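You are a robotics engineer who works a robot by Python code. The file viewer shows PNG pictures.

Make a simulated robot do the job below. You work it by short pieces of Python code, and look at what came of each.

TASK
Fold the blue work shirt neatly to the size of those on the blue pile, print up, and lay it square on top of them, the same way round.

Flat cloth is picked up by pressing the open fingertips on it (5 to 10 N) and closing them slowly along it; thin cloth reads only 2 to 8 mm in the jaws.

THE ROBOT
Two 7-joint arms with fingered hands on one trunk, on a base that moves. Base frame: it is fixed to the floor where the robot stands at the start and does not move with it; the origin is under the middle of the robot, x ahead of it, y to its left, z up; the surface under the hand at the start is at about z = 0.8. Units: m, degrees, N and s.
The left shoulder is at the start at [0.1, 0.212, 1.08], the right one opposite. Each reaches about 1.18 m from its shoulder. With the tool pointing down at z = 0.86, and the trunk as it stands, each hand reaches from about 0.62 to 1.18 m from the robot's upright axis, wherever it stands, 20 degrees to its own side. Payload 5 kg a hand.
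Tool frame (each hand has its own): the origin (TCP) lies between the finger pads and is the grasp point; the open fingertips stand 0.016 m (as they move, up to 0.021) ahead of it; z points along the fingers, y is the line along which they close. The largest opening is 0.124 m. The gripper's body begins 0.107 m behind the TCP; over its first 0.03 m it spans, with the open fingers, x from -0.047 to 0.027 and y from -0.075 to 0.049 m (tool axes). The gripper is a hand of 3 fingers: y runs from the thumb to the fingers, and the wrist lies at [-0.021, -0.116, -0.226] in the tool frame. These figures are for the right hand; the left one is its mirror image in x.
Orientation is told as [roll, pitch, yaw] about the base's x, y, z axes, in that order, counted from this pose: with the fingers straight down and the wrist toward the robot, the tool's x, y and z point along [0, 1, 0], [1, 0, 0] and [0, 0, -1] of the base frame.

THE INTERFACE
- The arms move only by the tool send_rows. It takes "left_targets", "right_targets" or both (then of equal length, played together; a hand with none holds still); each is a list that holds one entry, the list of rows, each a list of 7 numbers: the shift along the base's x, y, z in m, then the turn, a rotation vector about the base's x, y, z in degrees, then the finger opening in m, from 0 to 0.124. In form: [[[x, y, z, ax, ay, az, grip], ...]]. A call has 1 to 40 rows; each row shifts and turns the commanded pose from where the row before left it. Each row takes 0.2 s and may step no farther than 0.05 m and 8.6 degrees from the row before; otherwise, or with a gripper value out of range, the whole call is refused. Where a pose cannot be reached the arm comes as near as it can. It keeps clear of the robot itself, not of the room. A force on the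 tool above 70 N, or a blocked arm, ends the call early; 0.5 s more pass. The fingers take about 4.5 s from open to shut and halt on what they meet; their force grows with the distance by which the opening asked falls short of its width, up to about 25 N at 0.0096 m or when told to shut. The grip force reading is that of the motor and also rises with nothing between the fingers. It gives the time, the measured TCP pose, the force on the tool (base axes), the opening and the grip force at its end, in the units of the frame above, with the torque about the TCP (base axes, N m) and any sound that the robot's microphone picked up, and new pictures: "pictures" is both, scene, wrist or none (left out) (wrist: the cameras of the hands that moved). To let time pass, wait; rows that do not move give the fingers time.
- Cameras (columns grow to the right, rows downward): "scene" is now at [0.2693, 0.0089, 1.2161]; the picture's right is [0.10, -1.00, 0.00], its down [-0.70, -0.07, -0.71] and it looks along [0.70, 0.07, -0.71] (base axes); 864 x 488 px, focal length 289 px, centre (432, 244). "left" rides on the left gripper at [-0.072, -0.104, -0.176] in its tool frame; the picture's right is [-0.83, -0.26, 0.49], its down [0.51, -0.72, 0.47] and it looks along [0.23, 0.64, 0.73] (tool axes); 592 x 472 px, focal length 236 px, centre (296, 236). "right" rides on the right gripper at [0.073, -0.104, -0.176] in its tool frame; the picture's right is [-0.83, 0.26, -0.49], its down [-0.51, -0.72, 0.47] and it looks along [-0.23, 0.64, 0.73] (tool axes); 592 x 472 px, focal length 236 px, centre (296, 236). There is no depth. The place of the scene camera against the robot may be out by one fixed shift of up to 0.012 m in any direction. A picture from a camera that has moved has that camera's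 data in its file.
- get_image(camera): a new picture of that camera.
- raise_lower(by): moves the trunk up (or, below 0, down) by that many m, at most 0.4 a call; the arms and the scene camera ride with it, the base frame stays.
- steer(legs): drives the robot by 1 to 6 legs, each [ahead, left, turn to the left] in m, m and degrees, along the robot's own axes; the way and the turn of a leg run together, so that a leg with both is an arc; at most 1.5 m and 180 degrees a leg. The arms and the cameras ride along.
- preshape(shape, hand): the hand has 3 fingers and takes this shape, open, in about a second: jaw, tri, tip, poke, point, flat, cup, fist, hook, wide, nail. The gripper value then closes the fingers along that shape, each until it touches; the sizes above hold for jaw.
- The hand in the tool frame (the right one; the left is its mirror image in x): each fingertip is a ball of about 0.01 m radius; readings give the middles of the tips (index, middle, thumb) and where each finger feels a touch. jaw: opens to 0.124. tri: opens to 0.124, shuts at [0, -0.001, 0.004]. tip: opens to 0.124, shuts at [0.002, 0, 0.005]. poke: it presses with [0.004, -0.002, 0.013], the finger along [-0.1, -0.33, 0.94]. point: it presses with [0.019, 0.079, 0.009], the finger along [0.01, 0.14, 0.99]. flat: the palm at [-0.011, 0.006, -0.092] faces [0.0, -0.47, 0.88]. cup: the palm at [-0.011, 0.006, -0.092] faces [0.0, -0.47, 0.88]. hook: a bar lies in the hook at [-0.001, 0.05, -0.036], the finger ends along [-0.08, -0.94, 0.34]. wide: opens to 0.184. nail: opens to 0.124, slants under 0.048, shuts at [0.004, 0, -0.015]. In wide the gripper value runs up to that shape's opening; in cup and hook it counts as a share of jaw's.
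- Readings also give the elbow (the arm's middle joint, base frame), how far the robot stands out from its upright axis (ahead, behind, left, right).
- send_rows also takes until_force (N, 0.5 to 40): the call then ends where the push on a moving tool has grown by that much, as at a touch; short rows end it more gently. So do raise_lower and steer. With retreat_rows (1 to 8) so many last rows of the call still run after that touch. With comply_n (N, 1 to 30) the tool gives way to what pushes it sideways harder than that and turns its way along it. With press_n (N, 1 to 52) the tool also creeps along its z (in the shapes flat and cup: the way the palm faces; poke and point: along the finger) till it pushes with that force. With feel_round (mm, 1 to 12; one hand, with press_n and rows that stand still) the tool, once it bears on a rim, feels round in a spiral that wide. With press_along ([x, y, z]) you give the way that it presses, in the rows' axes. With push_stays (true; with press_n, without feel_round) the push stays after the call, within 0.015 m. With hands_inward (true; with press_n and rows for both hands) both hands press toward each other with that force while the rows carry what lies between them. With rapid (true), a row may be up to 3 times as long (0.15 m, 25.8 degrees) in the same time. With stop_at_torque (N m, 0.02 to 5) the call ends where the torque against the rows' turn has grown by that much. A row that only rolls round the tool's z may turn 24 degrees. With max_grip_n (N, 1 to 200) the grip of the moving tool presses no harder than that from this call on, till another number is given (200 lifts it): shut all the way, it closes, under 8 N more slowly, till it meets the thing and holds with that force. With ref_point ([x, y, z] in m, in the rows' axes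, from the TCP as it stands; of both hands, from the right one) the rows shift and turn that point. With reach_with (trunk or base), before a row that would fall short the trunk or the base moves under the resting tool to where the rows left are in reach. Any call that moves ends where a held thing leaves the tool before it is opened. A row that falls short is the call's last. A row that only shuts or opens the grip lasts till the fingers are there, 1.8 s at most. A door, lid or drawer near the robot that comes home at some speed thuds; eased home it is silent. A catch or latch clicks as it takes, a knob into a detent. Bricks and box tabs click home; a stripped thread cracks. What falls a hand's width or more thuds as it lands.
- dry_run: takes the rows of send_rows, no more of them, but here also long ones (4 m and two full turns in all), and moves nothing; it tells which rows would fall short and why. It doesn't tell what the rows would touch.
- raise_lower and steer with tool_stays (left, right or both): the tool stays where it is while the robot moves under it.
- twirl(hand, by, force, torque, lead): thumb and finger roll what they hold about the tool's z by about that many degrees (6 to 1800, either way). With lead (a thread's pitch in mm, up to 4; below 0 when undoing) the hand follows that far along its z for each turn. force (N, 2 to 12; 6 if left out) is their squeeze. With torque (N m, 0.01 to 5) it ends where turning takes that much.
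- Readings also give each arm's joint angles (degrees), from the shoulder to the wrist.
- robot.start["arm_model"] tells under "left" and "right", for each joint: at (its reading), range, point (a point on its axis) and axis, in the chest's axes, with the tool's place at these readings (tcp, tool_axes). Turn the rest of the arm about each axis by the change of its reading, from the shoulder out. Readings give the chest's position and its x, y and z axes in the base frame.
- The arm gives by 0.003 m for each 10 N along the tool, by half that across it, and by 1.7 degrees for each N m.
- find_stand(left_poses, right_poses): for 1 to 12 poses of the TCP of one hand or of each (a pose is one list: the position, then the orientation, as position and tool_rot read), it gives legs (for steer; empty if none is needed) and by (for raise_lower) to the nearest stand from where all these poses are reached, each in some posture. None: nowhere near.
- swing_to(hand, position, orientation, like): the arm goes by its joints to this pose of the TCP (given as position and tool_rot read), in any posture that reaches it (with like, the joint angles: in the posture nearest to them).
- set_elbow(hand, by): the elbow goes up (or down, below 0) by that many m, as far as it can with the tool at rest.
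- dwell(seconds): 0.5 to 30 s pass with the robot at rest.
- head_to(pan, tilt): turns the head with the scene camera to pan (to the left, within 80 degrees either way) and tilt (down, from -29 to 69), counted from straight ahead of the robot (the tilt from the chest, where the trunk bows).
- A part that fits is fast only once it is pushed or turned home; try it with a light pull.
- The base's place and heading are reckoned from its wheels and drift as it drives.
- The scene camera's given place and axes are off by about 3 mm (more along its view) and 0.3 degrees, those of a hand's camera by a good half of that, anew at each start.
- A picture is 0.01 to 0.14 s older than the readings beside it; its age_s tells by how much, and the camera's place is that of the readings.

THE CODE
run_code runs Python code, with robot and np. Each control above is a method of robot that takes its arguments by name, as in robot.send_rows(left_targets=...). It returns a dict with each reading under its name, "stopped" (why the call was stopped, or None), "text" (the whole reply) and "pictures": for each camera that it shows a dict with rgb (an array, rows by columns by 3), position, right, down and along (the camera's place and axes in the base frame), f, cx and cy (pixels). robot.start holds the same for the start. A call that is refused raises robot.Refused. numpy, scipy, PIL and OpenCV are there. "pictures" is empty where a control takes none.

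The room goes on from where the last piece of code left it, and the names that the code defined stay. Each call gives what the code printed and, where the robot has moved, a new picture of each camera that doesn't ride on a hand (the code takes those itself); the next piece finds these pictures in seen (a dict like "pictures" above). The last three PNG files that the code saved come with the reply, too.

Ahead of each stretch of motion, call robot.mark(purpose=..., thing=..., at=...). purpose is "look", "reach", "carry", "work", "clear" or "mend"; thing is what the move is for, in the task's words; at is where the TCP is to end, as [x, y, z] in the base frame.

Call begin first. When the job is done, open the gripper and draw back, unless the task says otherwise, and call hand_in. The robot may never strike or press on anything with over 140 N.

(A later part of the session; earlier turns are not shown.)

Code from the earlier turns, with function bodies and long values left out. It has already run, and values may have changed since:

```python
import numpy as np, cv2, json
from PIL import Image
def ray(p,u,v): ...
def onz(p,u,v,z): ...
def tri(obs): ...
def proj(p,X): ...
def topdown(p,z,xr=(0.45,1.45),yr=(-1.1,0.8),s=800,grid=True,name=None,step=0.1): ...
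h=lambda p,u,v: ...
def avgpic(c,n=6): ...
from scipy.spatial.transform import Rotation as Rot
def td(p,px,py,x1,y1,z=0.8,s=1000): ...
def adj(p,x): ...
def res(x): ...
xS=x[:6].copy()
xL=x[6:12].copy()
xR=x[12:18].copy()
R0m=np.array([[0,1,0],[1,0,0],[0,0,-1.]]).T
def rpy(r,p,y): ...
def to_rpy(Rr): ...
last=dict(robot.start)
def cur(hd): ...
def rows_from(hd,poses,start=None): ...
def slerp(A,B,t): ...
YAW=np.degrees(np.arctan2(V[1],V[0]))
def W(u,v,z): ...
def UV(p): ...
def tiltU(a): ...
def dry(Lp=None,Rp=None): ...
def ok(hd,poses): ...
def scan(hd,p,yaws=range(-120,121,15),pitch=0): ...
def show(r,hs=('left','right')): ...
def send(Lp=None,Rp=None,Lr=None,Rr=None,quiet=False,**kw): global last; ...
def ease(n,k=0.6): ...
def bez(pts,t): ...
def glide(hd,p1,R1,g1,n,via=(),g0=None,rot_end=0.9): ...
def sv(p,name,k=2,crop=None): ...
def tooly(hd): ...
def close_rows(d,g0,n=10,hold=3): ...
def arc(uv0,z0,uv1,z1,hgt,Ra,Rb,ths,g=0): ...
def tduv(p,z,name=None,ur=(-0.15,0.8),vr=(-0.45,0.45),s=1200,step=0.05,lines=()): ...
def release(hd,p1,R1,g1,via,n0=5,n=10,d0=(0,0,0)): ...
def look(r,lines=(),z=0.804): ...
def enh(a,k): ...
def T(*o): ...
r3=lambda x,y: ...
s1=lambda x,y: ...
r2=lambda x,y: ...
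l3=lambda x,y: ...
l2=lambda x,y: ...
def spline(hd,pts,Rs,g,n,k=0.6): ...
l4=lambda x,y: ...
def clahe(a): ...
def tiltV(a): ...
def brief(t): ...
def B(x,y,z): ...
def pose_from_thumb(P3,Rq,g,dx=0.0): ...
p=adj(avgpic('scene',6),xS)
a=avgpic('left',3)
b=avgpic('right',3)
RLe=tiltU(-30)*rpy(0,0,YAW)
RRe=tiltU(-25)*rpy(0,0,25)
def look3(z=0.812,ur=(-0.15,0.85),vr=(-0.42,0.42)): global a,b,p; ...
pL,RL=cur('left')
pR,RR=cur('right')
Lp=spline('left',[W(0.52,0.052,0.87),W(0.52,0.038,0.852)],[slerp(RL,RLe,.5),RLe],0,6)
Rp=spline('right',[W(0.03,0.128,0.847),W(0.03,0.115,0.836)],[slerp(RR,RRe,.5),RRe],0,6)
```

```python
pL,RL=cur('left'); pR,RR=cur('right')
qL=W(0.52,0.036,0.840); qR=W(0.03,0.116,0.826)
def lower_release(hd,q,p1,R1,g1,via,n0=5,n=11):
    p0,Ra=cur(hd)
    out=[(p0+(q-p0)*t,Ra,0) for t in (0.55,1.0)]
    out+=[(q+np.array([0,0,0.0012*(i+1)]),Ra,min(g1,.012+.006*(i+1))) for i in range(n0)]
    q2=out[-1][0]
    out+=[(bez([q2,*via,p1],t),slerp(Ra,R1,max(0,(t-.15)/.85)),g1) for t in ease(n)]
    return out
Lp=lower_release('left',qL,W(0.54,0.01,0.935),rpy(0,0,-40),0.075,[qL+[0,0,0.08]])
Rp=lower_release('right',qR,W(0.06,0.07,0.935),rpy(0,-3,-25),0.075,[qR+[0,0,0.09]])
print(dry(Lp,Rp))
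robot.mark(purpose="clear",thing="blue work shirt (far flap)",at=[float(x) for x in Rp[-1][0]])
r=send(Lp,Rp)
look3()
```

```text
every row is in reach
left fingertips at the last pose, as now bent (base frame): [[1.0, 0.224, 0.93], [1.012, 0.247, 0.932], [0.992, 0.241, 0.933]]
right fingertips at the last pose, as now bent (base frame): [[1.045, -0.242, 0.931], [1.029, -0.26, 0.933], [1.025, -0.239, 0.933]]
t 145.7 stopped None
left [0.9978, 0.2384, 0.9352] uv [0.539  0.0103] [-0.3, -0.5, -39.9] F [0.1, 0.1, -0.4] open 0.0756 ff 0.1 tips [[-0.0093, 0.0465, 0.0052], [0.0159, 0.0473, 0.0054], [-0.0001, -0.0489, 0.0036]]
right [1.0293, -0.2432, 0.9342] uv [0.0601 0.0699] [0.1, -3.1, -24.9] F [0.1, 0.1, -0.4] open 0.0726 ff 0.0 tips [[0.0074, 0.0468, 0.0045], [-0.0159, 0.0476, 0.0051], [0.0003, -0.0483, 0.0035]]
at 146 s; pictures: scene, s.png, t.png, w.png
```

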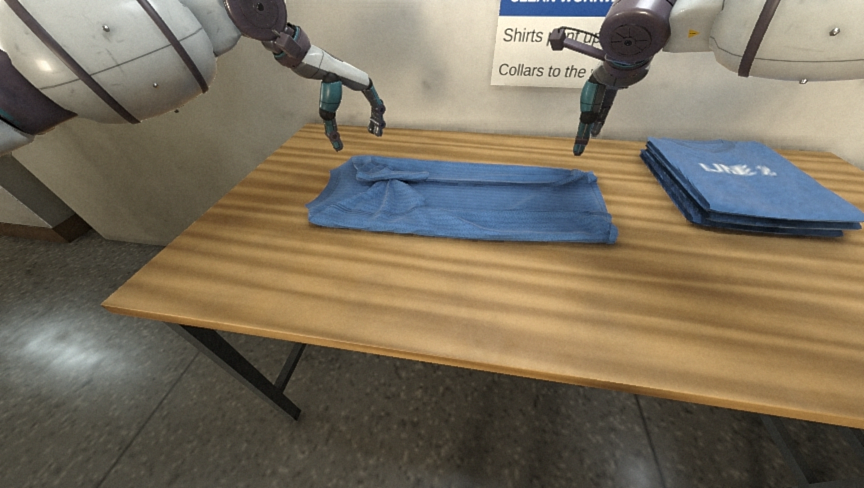

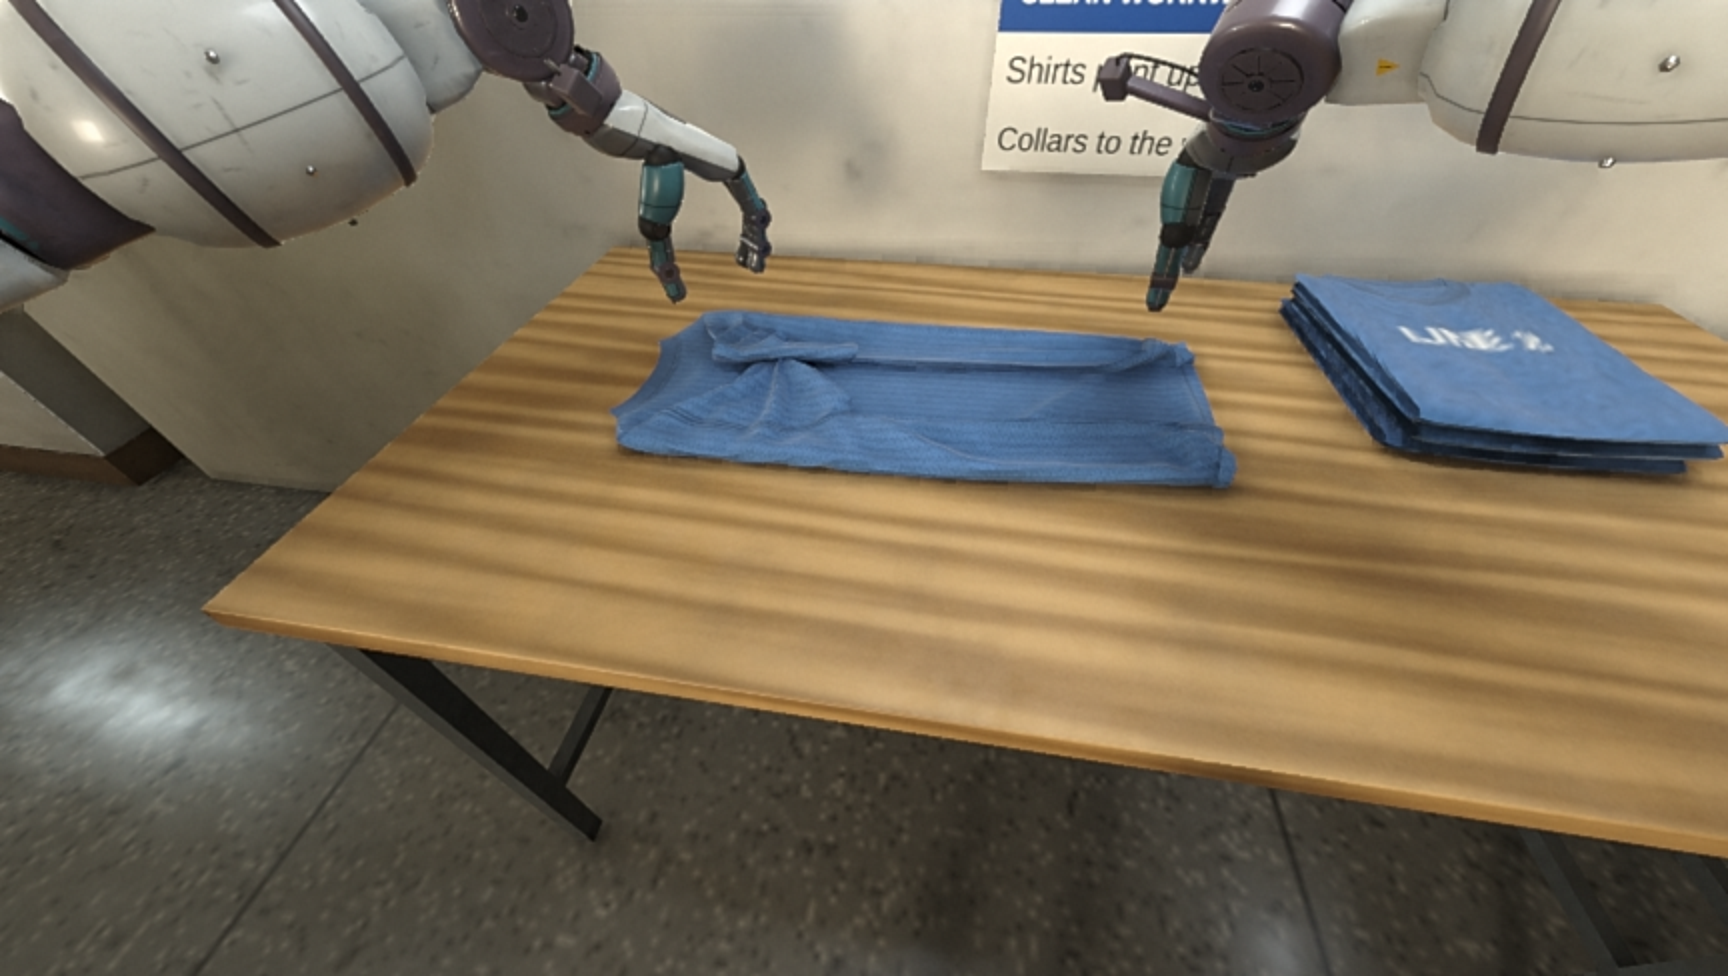

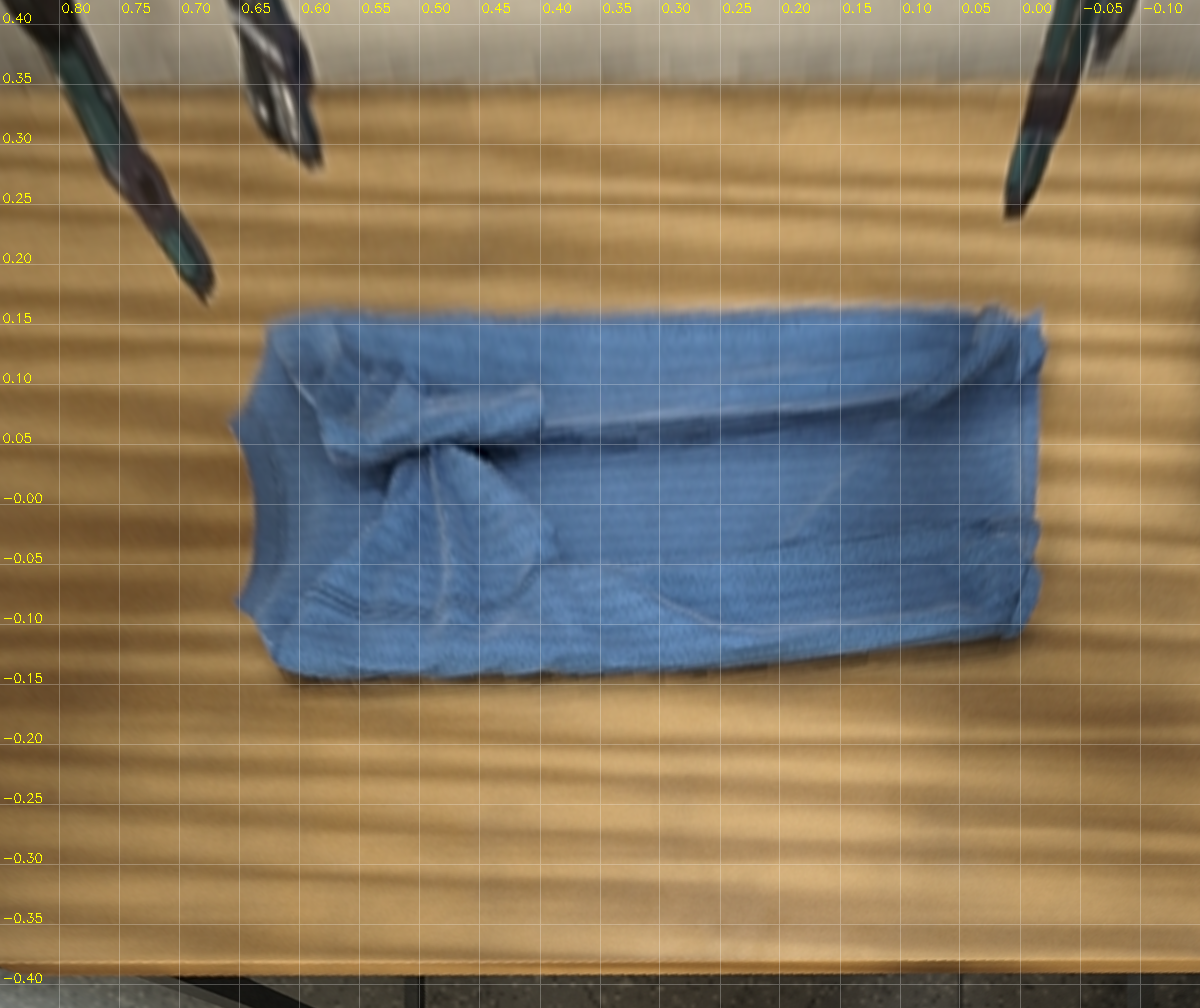

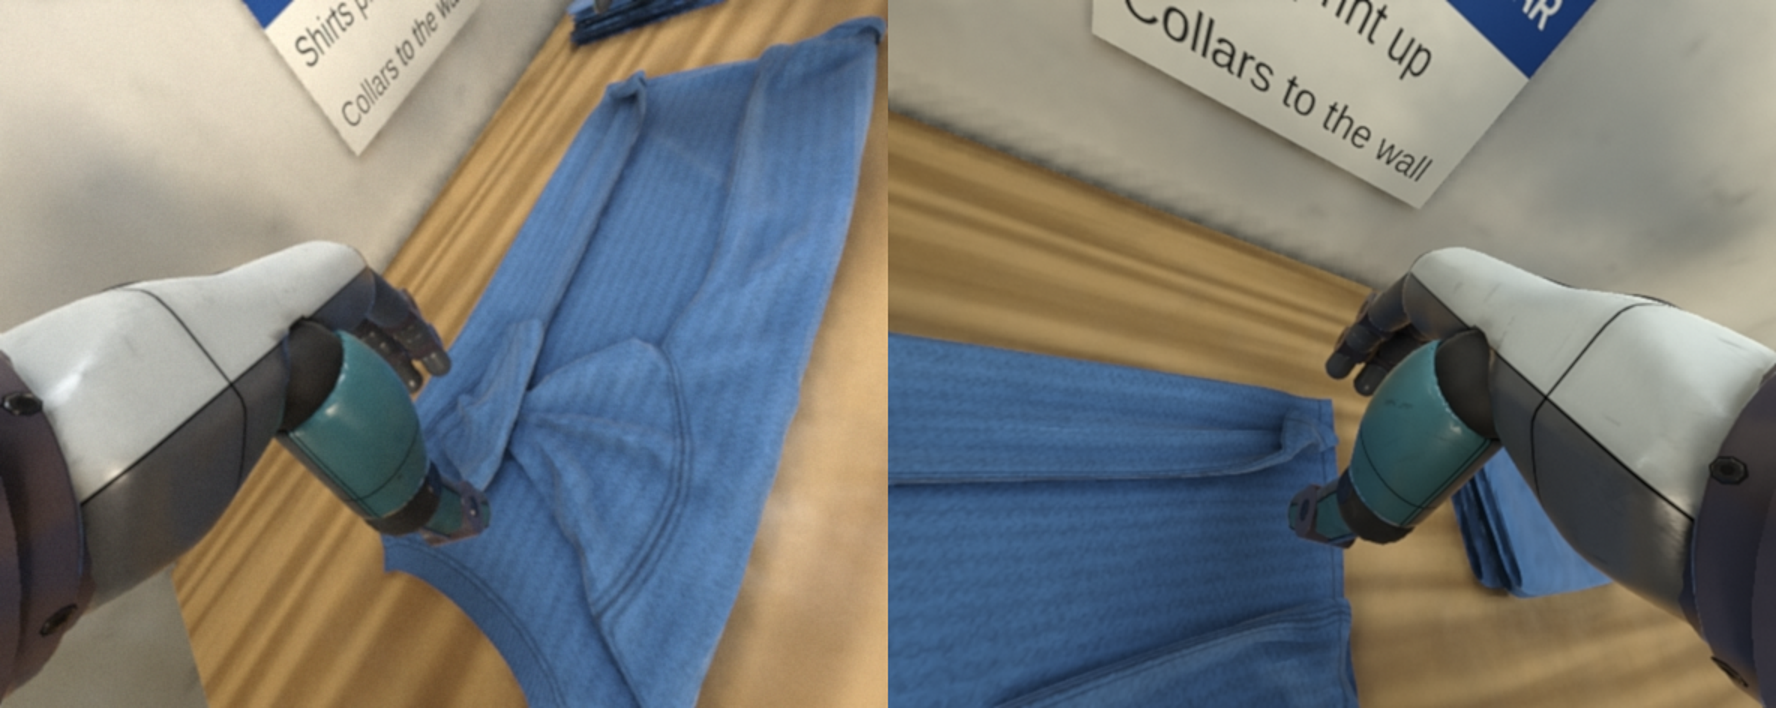

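```python
p=adj(avgpic('scene',8),xS); a=adj(avgpic('left',6),xL); b=adj(avgpic('right',6),xR)
sv(p,'s.png',5,crop=(290,130,640,260))
ta=tduv(a,0.812,None,ur=(-0.1,0.75),vr=(-0.22,0.22),s=1600)
tb=tduv(b,0.812,None,ur=(-0.1,0.75),vr=(-0.22,0.22),s=1600)
Image.fromarray(np.vstack([ta,tb])).save('t.png')
Image.fromarray(np.hstack([enh(a['rgb'],2),enh(b['rgb'],2)])).save('w.png') if isinstance(enh(a['rgb'],2),np.ndarray) else None
print({k:last[k] for k in last if k not in('text','pictures')})
```

```text
{'stopped': None, 'time_s': 145.7, 'left_position': [0.9978, 0.2384, 0.9352], 'left_tool_rot': [-0.3, -0.5, -39.9], 'left_ft_force': [0.1, 0.1, -0.4], 'left_ft_torque': [-0.03, 0.0, -0.01], 'left_opening': 0.0756, 'left_finger_force': 0.1, 'left_shape': 'jaw', 'left_fingertips': [[-0.0093, 0.0465, 0.0052], [0.0159, 0.0473, 0.0054], [-0.0001, -0.0489, 0.0036]], 'left_joint angles': [125.6, 53.8, -78.5, 92.9, 90.8, -63.2, -1.0], 'left_elbow': [0.5619, 0.5761, 1.078], 'right_position': [1.0293, -0.2432, 0.9342], 'right_tool_rot': [0.1, -3.1, -24.9], 'right_ft_force': [0.1, 0.1, -0.4], 'right_ft_torque': [-0.01, -0.02, 0.0], 'right_opening': 0.0726, 'right_finger_force': 0.0, 'right_shape': 'jaw', 'right_fingertips': [[0.0074, 0.0468, 0.0045], [-0.0159, 0.0476, 0.0051], [0.0003, -0.0483, 0.0035]], 'right_joint angles': [150.9, 43.8, -114.4, 98.3, -114.3, 73.0, -95.8], 'right_elbow': [0.5942, -0.5201, 1.2139], 'trunk travel left (down, up)': [-0.266, 0.298], 'robot x, y, heading': [0.1451, -0.0018, 0.0], 'stands out': [0.95, 0.3, 0.66, 0.61], 'chest position': [0.2357, -0.0013, 1.0886], 'chest axes': [[0.8023, 0.0015, -0.5969], [-0.0018, 1.0, 0.0001], [0.5969, 0.001, 0.8023]], 'head pan, tilt': [5.7, 44.9], 'arm_model': {'left': {'at': [136.56, 72.42, -61.54, 129.8, 85.65, -97.55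, 55.34], 'range': [[-66.0, 170.0], [-23.0, 147.0], [-147.0, 147.0], [2.0, 144.0], [-164.0, 164.0], [-115.0, 115.0], [-172.0, 172.0]], 'point': [[0.02, 0.1279, 0.0], [0.02, 0.2117, 0.0], [0.0498, 0.3485, 0.0315], [0.1276, 0.6582, 0.1385], [0.1449, 0.5634, 0.2479], [0.1581, 0.3188, 0.4217], [0.2107, 0.3192, 0.4058]], 'axis': [[0.0, -1.0, 0.0], [-0.7261, 0.0, 0.6876], [-0.2077, -0.9533, -0.2193], [0.9507, -0.144, -0.2747], [-0.0439, 0.8143, -0.5788], [-0.2339, -0.5716, -0.7864], [-0.9571, -0.007, 0.2898]], 'slides': [False, False, False, False, False, False, False], 'tcp': [0.3847, 0.2991, 0.308], 'tool_axes': [[-0.0078, 1.0, -0.0014], [0.8074, 0.0071, 0.59], [0.59, 0.0034, -0.8074]]}, 'right': {'at': [120.82, 61.89, -51.52, 114.45, -107.23, 97.06, -135.15], 'range': [[-66.0, 170.0], [-23.0, 147.0], [-147.0, 147.0], [2.0, 144.0], [-164.0, 164.0], [-115.0, 115.0], [-172.0, 172.0]], 'point': [[0.02, -0.128, 0.0], [0.02, -0.2117, 0.0], [0.0781, -0.3383, 0.0346], [0.2234, -0.6205, 0.1474], [0.2523, -0.5448, 0.2686], [0.277, -0.3343, 0.4813], [0.3297, -0.3343, 0.4657]], 'axis': [[0.0, -1.0, 0.0], [0.5123, 0.0, -0.8588], [0.4046, -0.8821, 0.2414], [-0.8724, -0.2932, 0.3911], [0.0822, 0.7009, 0.7085], [-0.2019, 0.7079, -0.6768], [0.9585, 0.0006, -0.2852]], 'slides': [False, False, False, False, False, False, False], 'tcp': [0.5041, -0.3129, 0.3686], 'tool_axes': [[-0.001, 1.0, -0.0012], [0.8046, 0.0015, 0.5938], [0.5938, -0.0004, -0.8046]]}}, "left joints allow a turn about the tool's z of": [150.0, -190.0], "right joints allow a turn about the tool's z of": [300.0, -50.0], 'left_mean force': [-0.49, -2.13, -0.9], 'right_mean force': [-1.86, 4.32, 8.91], 'stopped in row 9 (right hand)': 'the held thing left the tool; the commanded pose is now the measured one', 'stopped in row 10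 (right hand)': 'the held thing left the tool; the commanded pose is now the measured one', 'stopped in row 3 (right hand)': 'the held thing left the tool; the commanded pose is now the measured one'}
at 146 s; pictures: s.png, t.png
```

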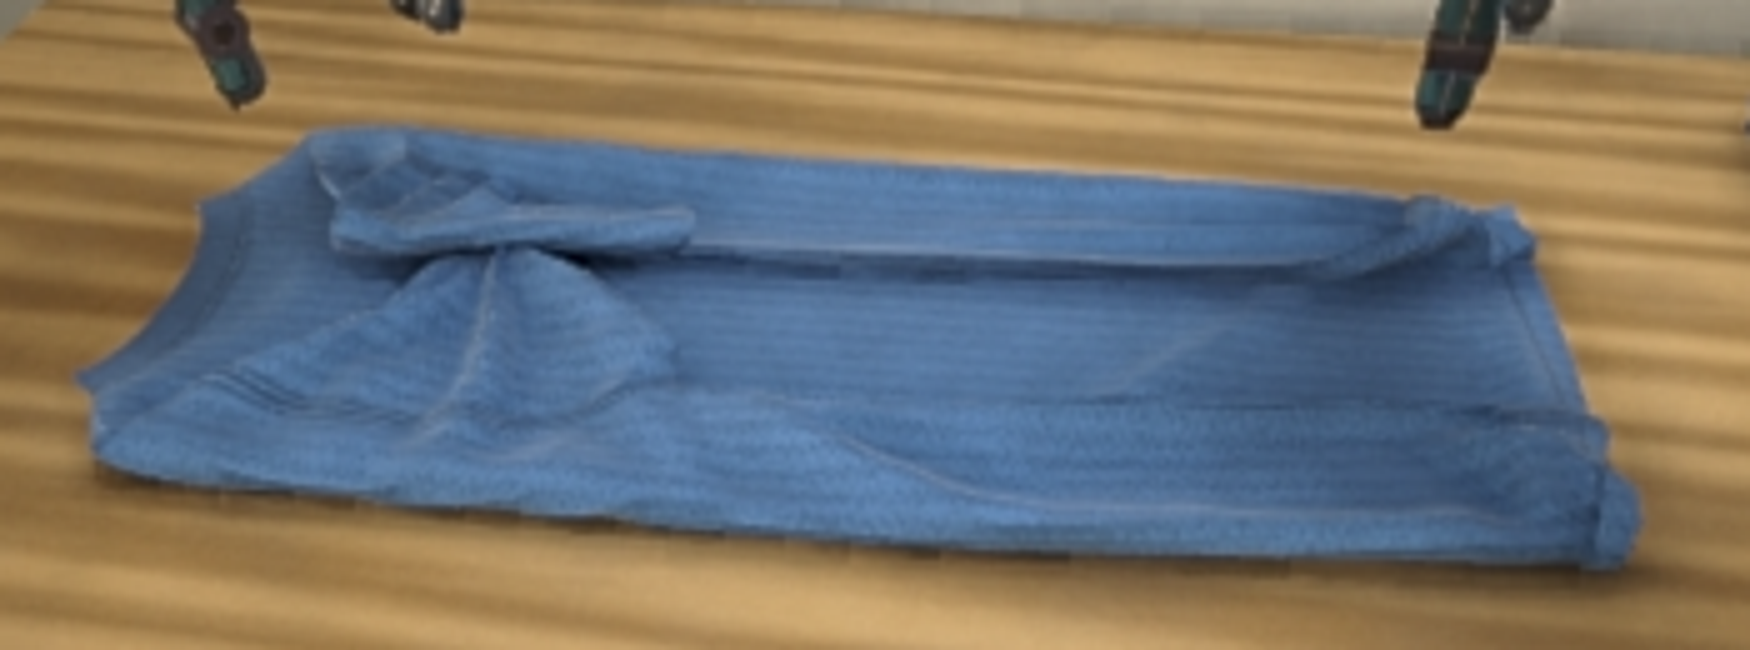

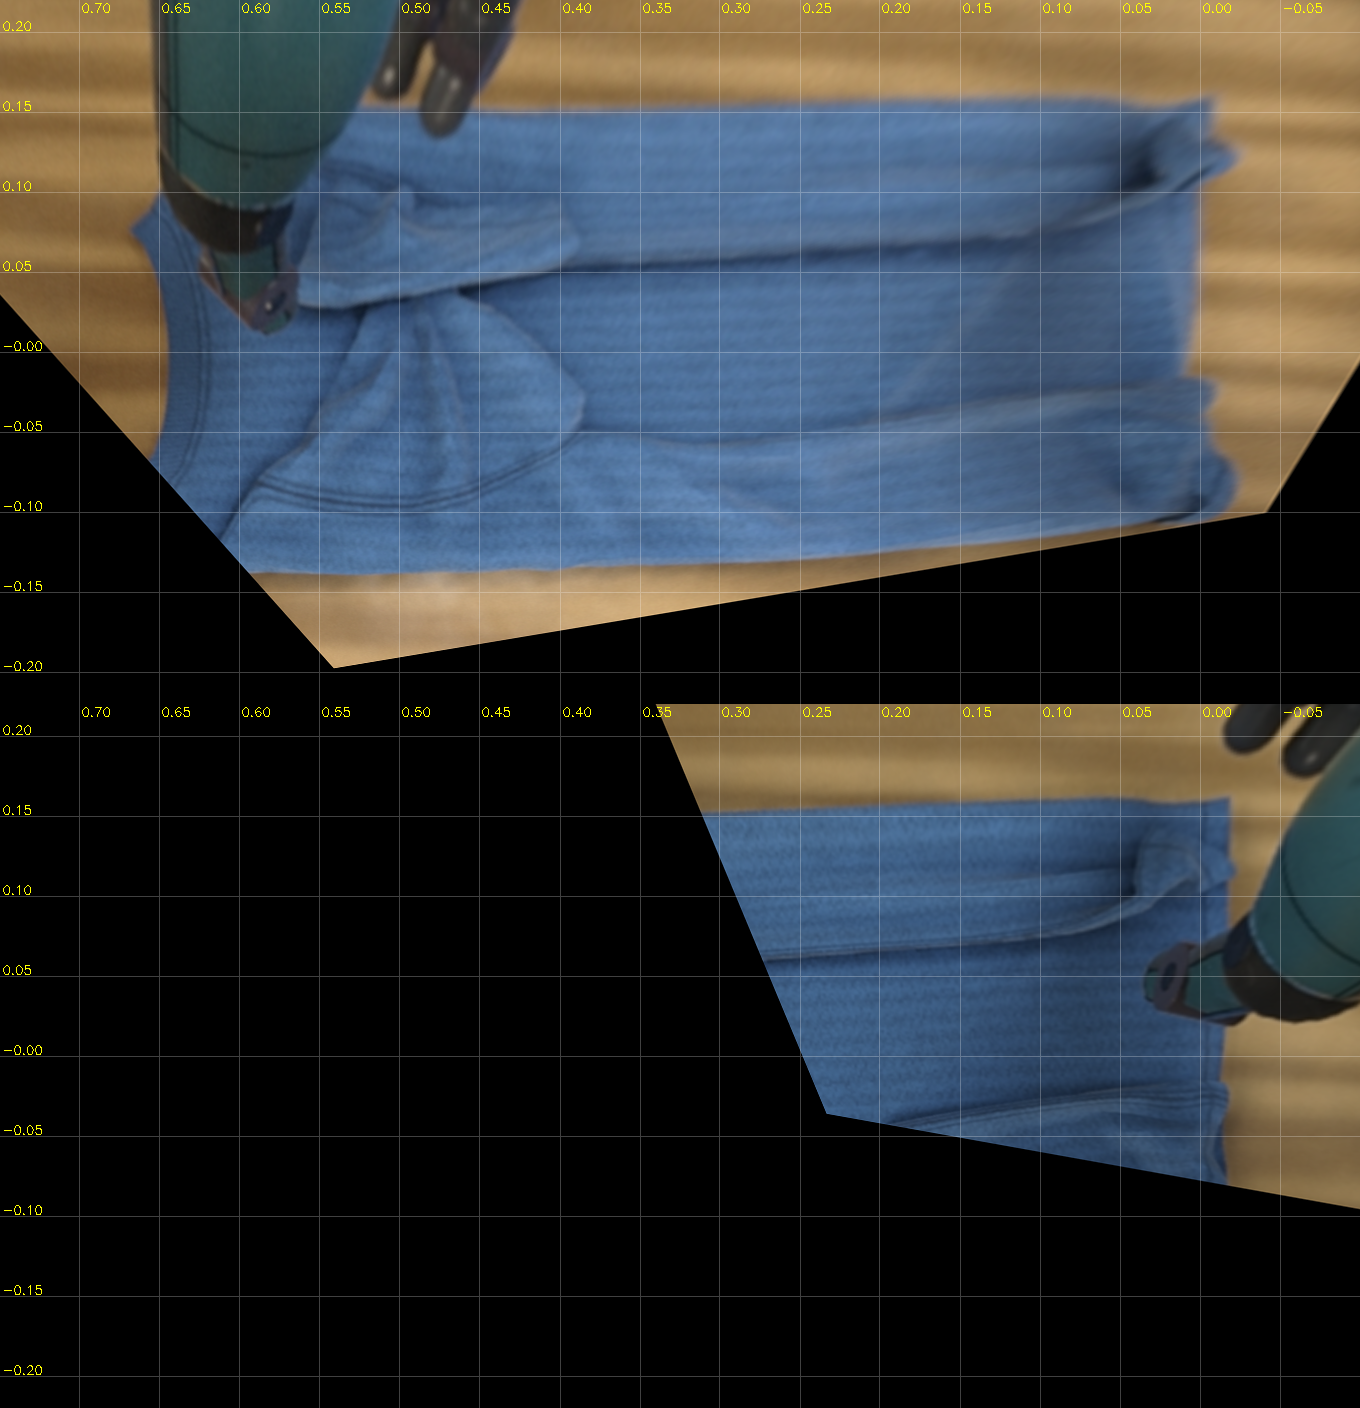

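```python
m0=np.array([0.32,0.013]); TH=88
def Rz(d): return Rot.from_euler('z',d,degrees=True)
def rigid(uv,t,cf=(0.297,-0.168),z=0.817,tr=None):
    tr=t if tr is None else tr
    c0=W(*m0,z); c1=W(*cf,z)
    c=c0+(c1-c0)*tr
    return c+Rz(TH*t).apply(W(*uv,z)-c0)
def rotpath(cL,yL,cR,yR,ts,cf=(0.297,-0.168),gL=0.11,gR=0.11,pw=1.0):
    Lp=[(rigid(cL,t,cf,tr=t**pw),rpy(0,-1,yL+TH*t),gL) for t in ts]
    Rp=[(rigid(cR,t,cf,tr=t**pw),rpy(0,-1,yR+TH*t),gR) for t in ts]
    return Lp,Rp
def shiftp(P,dx,dy=0): return [(q-np.array([dx,dy,0]),R_,g) for q,R_,g in P] if P else None
ts=np.linspace(0,1,12)
for bx in (0.145,0.08,0.03,-0.02):
    for yL,yR in ((-45,-75),(-25,-70)):
        Lp,Rp=rotpath((0.50,0.005),yL,(0.08,0.025),yR,ts)
        t=dry(shiftp(Lp,bx-0.145),shiftp(Rp,bx-0.145))
        print(bx,yL,yR,'|',t.split('\nleft fingertips')[0][:600]); print()
```

```text
0.145 -45 -75 | left hand would fall short: row 10 (row 10: joint 4 at its end (1 is at the shoulder); short by 0.025 m and 5.0 degrees; another posture of the arm reaches the last pose; with reach_with the robot looks for a place from which the rows are in reach)

0.145 -25 -70 | left hand would fall short: row 12 (row 12: joint 6, 7 at its end (1 is at the shoulder); short by 0.02 m and 5.0 degrees; another posture of the arm reaches the last pose; with reach_with the robot looks for a place from which the rows are in reach)

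0.08 -45 -75 | every row is in reach

0.08 -25 -70 | every row is in reach

0.03 -45 -75 | every row is in reach

0.03 -25 -70 | every row is in reach

-0.02 -45 -75 | every row is in reach

-0.02 -25 -70 | every row is in reach
at 146 s; pictures: scene
```

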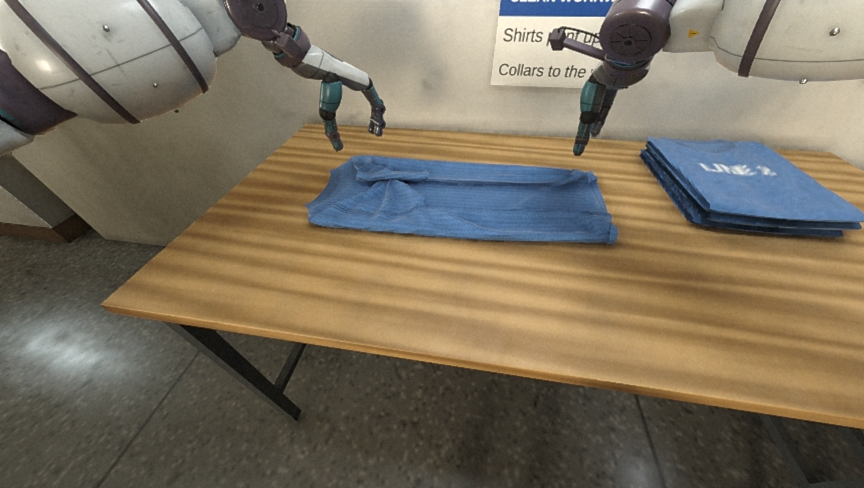

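```python
uc=0.297
def Rh(pitch,yaw): return rpy(0,0,YAW+yaw)*rpy(0,pitch,0)
def hemfold(hd,pe=-45,toe=12,du=0.105):
    sg=1 if hd=='left' else -1
    u=uc+sg*du; y=-sg*toe
    P=[(W(u,0.15,0.88),Rh(-2.5,y),0.05),(W(u,0.155,0.815),Rh(-2.5,y),0.05),(W(u,0.185,0.815),Rh(-2.5,y),0)]
    for t in np.linspace(0.1,1,10):
        th=t*np.pi
        P.append((W(u,0.185-0.58*(1-np.cos(th))/2,0.815+0.02*t+0.24*np.sin(th)),Rh(-2.5+(pe+2.5)*t,y),0))
    return P
for bx in (0.06,0.03,0.0,-0.03,-0.06):
    for pe in (-30,-50,-70):
        t=dry(shiftp(hemfold('left',pe),bx-0.145),shiftp(hemfold('right',pe),bx-0.145))
        print(bx,pe,'|',[l[:230] for l in t.split('\n') if 'fingertips' not in l])
```

```text
0.06 -30 | ['left hand would fall short: row 11, 12, 13 (row 11: joint 4 at its end (1 is at the shoulder); short by 0.06 m and 2.0 degrees; the last pose is in reach with the trunk moved by 0.2 m; with reach_with the robot looks for a place f', 'right hand would fall short: row 11, 12, 13 (row 11: joint 4 at its end (1 is at the shoulder); short by 0.073 m and 2.0 degrees; the last pose is in reach with the trunk moved by 0.2 m; with reach_with the robot looks for a place']
0.06 -50 | ['left hand would fall short: row 10, 11, 12, 13 (row 10: joint 4 at its end (1 is at the shoulder); short by 0.02 m and 1.0 degrees; the last pose is in reach with the trunk moved by 0.15 m; with reach_with the robot looks for a pl', 'right hand would fall short: row 10, 11, 12, 13 (row 10: joint 4 at its end (1 is at the shoulder); short by 0.033 m and 2.0 degrees; the last pose is in reach with the trunk moved by 0.15 m; with reach_with the robot looks for a ']
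0.06 -70 | ['left hand would fall short: row 10, 11, 12, 13 (row 10: joint 4 at its end (1 is at the shoulder); short by 0.047 m and 3.0 degrees; the last pose is in reach with the trunk moved by 0.05 m; with reach_with the robot looks for a p', 'right hand would fall short: row 10, 11, 12, 13 (row 10: joint 4, 5 at its end (1 is at the shoulder); short by 0.062 m and 4.0 degrees; the last pose is in reach with the trunk moved by 0.05 m; with reach_with the robot looks for']
0.03 -30 | ['left hand would fall short: row 11, 12, 13 (row 11: joint 4 at its end (1 is at the shoulder); short by 0.032 m and 1.0 degrees; the last pose is in reach with the trunk moved by 0.15 m; with reach_with the robot looks for a place', 'right hand would fall short: row 11, 12, 13 (row 11: joint 4 at its end (1 is at the shoulder); short by 0.045 m and 1.0 degrees; the last pose is in reach with the trunk moved by 0.15 m; with reach_with the robot looks for a plac']
0.03 -50 | ['left hand would fall short: row 11, 12, 13 (row 11: joint 4 at its end (1 is at the shoulder); short by 0.075 m and 4.0 degrees; the last pose is in reach with the trunk moved by 0.1 m; with reach_with the robot looks for a place ', 'right hand would fall short: row 10, 11, 12, 13 (row 10: joint 4 at its end (1 is at the shoulder); short by 0.008 m and 0.0 degrees; the last pose is in reach with the trunk moved by 0.1 m; with reach_with the robot looks for a p']
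0.03 -70 | ['left hand would fall short: row 10, 11, 12, 13 (row 10: joint 4 at its end (1 is at the shoulder); short by 0.019 m and 1.0 degrees; the last pose is in reach with the trunk moved by 0.05 m; with reach_with the robot looks for a p', 'right hand would fall short: row 10, 11, 12, 13 (row 10: joint 5 at its end (1 is at the shoulder); short by 0.06 m and 5.0 degrees; the last pose is in reach with the trunk moved by 0.05 m; with reach_with the robot looks for a p']
0.0 -30 | ['left hand would fall short: row 3, 4, 12, 13 (row 3: the arm is stretched; short by 0.024 m and 0.0 degrees; the last pose is in reach with the trunk moved by 0.1 m; with reach_with the robot looks for a place from which the rows ', 'right hand would fall short: row 3, 11, 12, 13 (row 3: joint 7 at its end (1 is at the shoulder); short by 0.008 m and 0.0 degrees; the last pose is in reach with the trunk moved by 0.15 m; with reach_with the robot looks for a pl']
0.0 -50 | ['left hand would fall short: row 3, 4, 11, 12, 13 (row 3: the arm is stretched; short by 0.024 m and 0.0 degrees; the last pose is in reach with the trunk moved by 0.1 m; with reach_with the robot looks for a place from which the r', 'right hand would fall short: row 3, 11, 12, 13 (row 3: joint 7 at its end (1 is at the shoulder); short by 0.008 m and 0.0 degrees; the last pose is in reach with the trunk moved by 0.1 m; with reach_with the robot looks for a pla']
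0.0 -70 | ['left hand would fall short: row 3, 4, 11, 12, 13 (row 3: the arm is stretched; short by 0.024 m and 0.0 degrees; another posture of the arm reaches the last pose; with reach_with the robot looks for a place from which the rows are', 'right hand would fall short: row 3, 10, 11, 12, 13 (row 3: joint 7 at its end (1 is at the shoulder); short by 0.008 m and 0.0 degrees; another posture of the arm reaches the last pose; with reach_with the robot looks for a place ']
-0.03 -30 | ['left hand would fall short: row 1, 2, 3, 4, 5, 12, 13 (row 1: the arm is stretched; short by 0.022 m and 2.0 degrees; the last pose is in reach with the trunk moved by 0.1 m; with reach_with the robot looks for a place from which ', 'right hand would fall short: row 2, 3, 4, 12, 13 (row 2: joint 7 at its end (1 is at the shoulder); short by 0.055 m and 0.0 degrees; the last pose is in reach with the trunk moved by 0.1 m; with reach_with the robot looks for a p']
-0.03 -50 | ['left hand would fall short: row 1, 2, 3, 4, 11, 12, 13 (row 1: the arm is stretched; short by 0.022 m and 2.0 degrees; the last pose is in reach with the trunk moved by 0.05 m; with reach_with the robot looks for a place from whic', 'right hand would fall short: row 2, 3, 4, 11, 12, 13 (row 2: joint 7 at its end (1 is at the shoulder); short by 0.055 m and 0.0 degrees; the last pose is in reach with the trunk moved by 0.05 m; with reach_with the robot looks fo']
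-0.03 -70 | ['left hand would fall short: row 1, 2, 3, 4, 11, 12, 13 (row 1: the arm is stretched; short by 0.022 m and 2.0 degrees; another posture of the arm reaches the last pose; with reach_with the robot looks for a place from which the ro', 'right hand would fall short: row 2, 3, 4, 10, 11, 12, 13 (row 2: joint 7 at its end (1 is at the shoulder); short by 0.055 m and 0.0 degrees; another posture of the arm reaches the last pose; with reach_with the robot looks for a ']
-0.06 -30 | ['left hand would fall short: row 1, 2, 3, 4, 5 (row 1: the arm is stretched; short by 0.057 m and 4.0 degrees; another posture of the arm reaches the last pose; with reach_with the robot looks for a place from which the rows are in', 'right hand would fall short: row 1, 2, 3, 4, 5, 12, 13 (row 1: joint 7 at its end (1 is at the shoulder); short by 0.03 m and 3.0 degrees; the last pose is in reach with the trunk moved by 0.05 m; with reach_with the robot looks f']
-0.06 -50 | ['left hand would fall short: row 1, 2, 3, 4, 5, 12, 13 (row 1: the arm is stretched; short by 0.057 m and 4.0 degrees; another posture of the arm reaches the last pose; with reach_with the robot looks for a place from which the row', 'right hand would fall short: row 1, 2, 3, 4, 5, 11, 12, 13 (row 1: joint 7 at its end (1 is at the shoulder); short by 0.03 m and 3.0 degrees; the last pose is in reach with the trunk moved by 0.05 m; with reach_with the robot loo']
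-0.06 -70 | ['left hand would fall short: row 1, 2, 3, 4, 5 (row 1: the arm is stretched; short by 0.057 m and 4.0 degrees; another posture of the arm reaches the last pose; with reach_with the robot looks for a place from which the rows are in', 'right hand would fall short: row 1, 2, 3, 4, 10, 11, 12, 13 (row 1: joint 7 at its end (1 is at the shoulder); short by 0.03 m and 3.0 degrees; another posture of the arm reaches the last pose; with reach_with the robot looks for ']
at 146 s; pictures: scene
```

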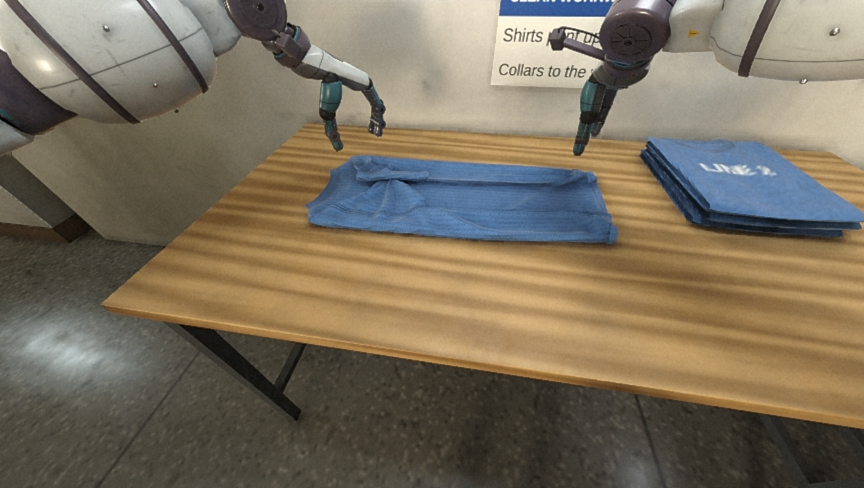

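```python
def second(hd,pe,toe=12,du=0.105):
    sg=1 if hd=='left' else -1
    u=uc+sg*du; y=-sg*toe
    P=[]
    for v,z,f in ((-0.2,1.02,0.4),(-0.28,0.97,0.6),(-0.34,0.91,0.8),(-0.40,0.84,1)):
        P.append((W(u,v,z),Rh(pe*f,y),0))
    P+=[(W(u,-0.50,0.82),Rh(-70,y),0.1),(W(u,-0.50,0.78),Rh(-80,y),0.1),(W(u,-0.40,0.79),Rh(-80,y),0.1),(W(u,-0.40,0.81),Rh(-80,y),0.0)]
    P+=[(W(u,-0.33,0.95),Rh(-60,y),0),(W(u,-0.2,1.1),Rh(-40,y),0),(W(u,-0.12,1.22),Rh(-20,y),0)]
    return P
for bx in (-0.1,-0.15,-0.2,-0.25):
    for pe in (-50,-70):
        t=dry(shiftp(second('left',pe),bx-0.145),shiftp(second('right',pe),bx-0.145))
        print(bx,pe,'|',[l[:200] for l in t.split('\n') if 'fingertips' not in l])
```

```text
-0.1 -50 | ['right hand would fall short: row 3, 4, 5, 6, 7, 8, 9, 10 (row 3: joint 5 at its end (1 is at the shoulder); short by 0.039 m and 5.0 degrees; another posture of the arm reaches the last pose; with rea']
-0.1 -70 | ['right hand would fall short: row 2, 3, 4, 5, 6, 7, 8, 9, 10 (row 2: joint 5 at its end (1 is at the shoulder); short by 0.019 m and 3.0 degrees; another posture of the arm reaches the last pose; with ']
-0.15 -50 | ['right hand would fall short: row 3, 4, 5, 6, 7, 8, 9, 10 (row 3: joint 5 at its end (1 is at the shoulder); short by 0.033 m and 5.0 degrees; another posture of the arm reaches the last pose; with rea']
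-0.15 -70 | ['right hand would fall short: row 2, 3, 4, 5, 6, 7, 8, 9, 10 (row 2: joint 5 at its end (1 is at the shoulder); short by 0.018 m and 3.0 degrees; another posture of the arm reaches the last pose; with ']
-0.2 -50 | ['right hand would fall short: row 3, 4, 5, 6, 7, 8, 9, 10 (row 3: joint 5 at its end (1 is at the shoulder); short by 0.034 m and 4.0 degrees; another posture of the arm reaches the last pose; with rea']
-0.2 -70 | ['right hand would fall short: row 2, 3, 4, 5, 6, 7, 8, 9, 10 (row 2: joint 5 at its end (1 is at the shoulder); short by 0.012 m and 3.0 degrees; another posture of the arm reaches the last pose; with ']
-0.25 -50 | ['right hand would fall short: row 3, 4, 5, 6, 7, 8, 9, 10 (row 3: joint 5 at its end (1 is at the shoulder); short by 0.031 m and 4.0 degrees; another posture of the arm reaches the last pose; with rea']
-0.25 -70 | ['right hand would fall short: row 2, 3, 4, 5, 6, 7, 8, 9, 10 (row 2: joint 5 at its end (1 is at the shoulder); short by 0.015 m and 2.0 degrees; another posture of the arm reaches the last pose; with ']
at 146 s; pictures: scene
```

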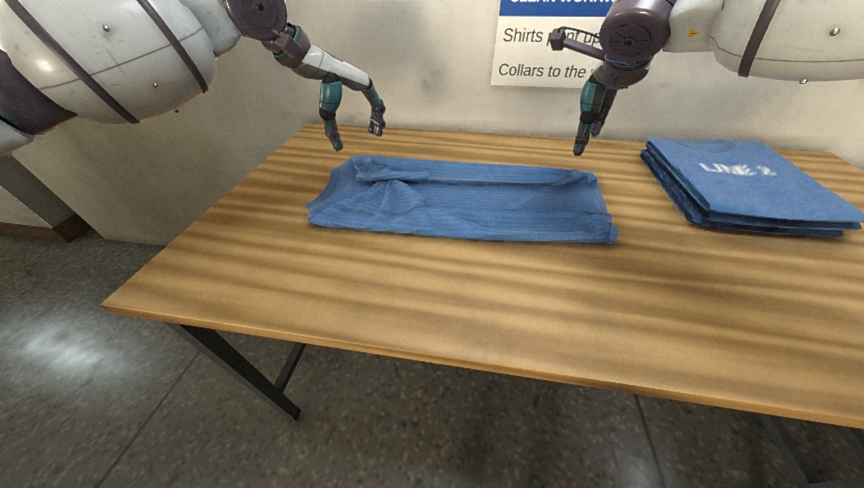

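```python
def Rg(hd,pitch,toe,yaw0=0):
    # toe: hand pivoted in the cloth plane so that the wrist stands outward
    sg=1 if hd=='left' else -1
    return rpy(0,0,YAW)*rpy(0,pitch,0)*rpy(0,0,-sg*yaw0)*rpy(-sg*toe,0,0)
for hd in('left','right'):
    print(hd,Rg(hd,0,20).apply(R0m@np.array([0,0,1.])),Rg(hd,-90,20).apply(R0m@np.array([0,0,1.])))
def second(hd,pe,toe,toe2,du=0.105,pg=-75):
    sg=1 if hd=='left' else -1
    u=uc+sg*du
    P=[]
    for v,z,f in ((-0.2,1.02,0.4),(-0.28,0.97,0.6),(-0.34,0.91,0.8),(-0.40,0.84,1)):
        P.append((W(u,v,z),Rg(hd,pe*f,toe*f,10*(1-f)),0))
    P+=[(W(u,-0.48,0.82),Rg(hd,-65,toe2),0.1),(W(u,-0.48,0.78),Rg(hd,pg,toe2),0.1),(W(u,-0.40,0.79),Rg(hd,pg,toe2),0.1),(W(u,-0.40,0.81),Rg(hd,pg,toe2),0.0)]
    P+=[(W(u,-0.33,0.95),Rg(hd,-60,toe2),0),(W(u,-0.2,1.1),Rg(hd,-40,toe2),0),(W(u,-0.12,1.22),Rg(hd,-20,toe2),0)]
    return P
for bx in (-0.1,-0.18):
    for pe,toe,toe2 in ((-50,10,20),(-50,20,25),(-50,25,30),(-50,30,40)):
        t=dry(shiftp(second('left',pe,toe,toe2),bx-0.145),shiftp(second('right',pe,toe,toe2),bx-0.145))
        print(bx,pe,toe,toe2,'|',[l[:200] for l in t.split('\n') if 'fingertips' not in l])
```

```text
left [-0.02   -0.3414 -0.9397] [ 0.9181 -0.3964  0.    ]
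right [ 0.02    0.3414 -0.9397] [0.9581 0.2865 0.    ]
-0.1 -50 10 20 | ['right hand would fall short: row 3, 4, 5, 6, 7, 8, 9, 10 (row 3: joint 1, 5 at its end (1 is at the shoulder); short by 0.033 m and 5.0 degrees; another posture of the arm reaches the last pose; with ']
-0.1 -50 20 25 | ['right hand would fall short: row 3, 4, 5, 6, 7, 8, 9, 10 (row 3: joint 5 at its end (1 is at the shoulder); short by 0.046 m and 6.0 degrees; another posture of the arm reaches the last pose; with rea']
-0.1 -50 25 30 | ['right hand would fall short: row 3, 4, 5, 6, 7, 8, 9, 10 (row 3: joint 5 at its end (1 is at the shoulder); short by 0.049 m and 7.0 degrees; another posture of the arm reaches the last pose; with rea']
-0.1 -50 30 40 | ['right hand would fall short: row 3, 4, 5 (row 3: joint 5 at its end (1 is at the shoulder); short by 0.031 m and 4.0 degrees; another posture of the arm reaches the last pose; with reach_with the robo']
-0.18 -50 10 20 | ['right hand would fall short: row 3, 4, 5, 6, 7, 8, 9, 10 (row 3: joint 5 at its end (1 is at the shoulder); short by 0.035 m and 4.0 degrees; another posture of the arm reaches the last pose; with rea']
-0.18 -50 20 25 | ['right hand would fall short: row 3, 4, 5, 6, 7, 8, 9, 10 (row 3: joint 5 at its end (1 is at the shoulder); short by 0.041 m and 5.0 degrees; another posture of the arm reaches the last pose; with rea']
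-0.18 -50 25 30 | ['right hand would fall short: row 3, 4, 5, 6, 7, 8, 9, 10 (row 3: joint 5 at its end (1 is at the shoulder); short by 0.04 m and 5.0 degrees; another posture of the arm reaches the last pose; with reac']
-0.18 -50 30 40 | ['right hand would fall short: row 3 (row 3: joint 5 at its end (1 is at the shoulder); short by 0.015 m and 2.0 degrees; another posture of the arm reaches the last pose; with reach_with the robot look']
at 146 s; pictures: scene
```

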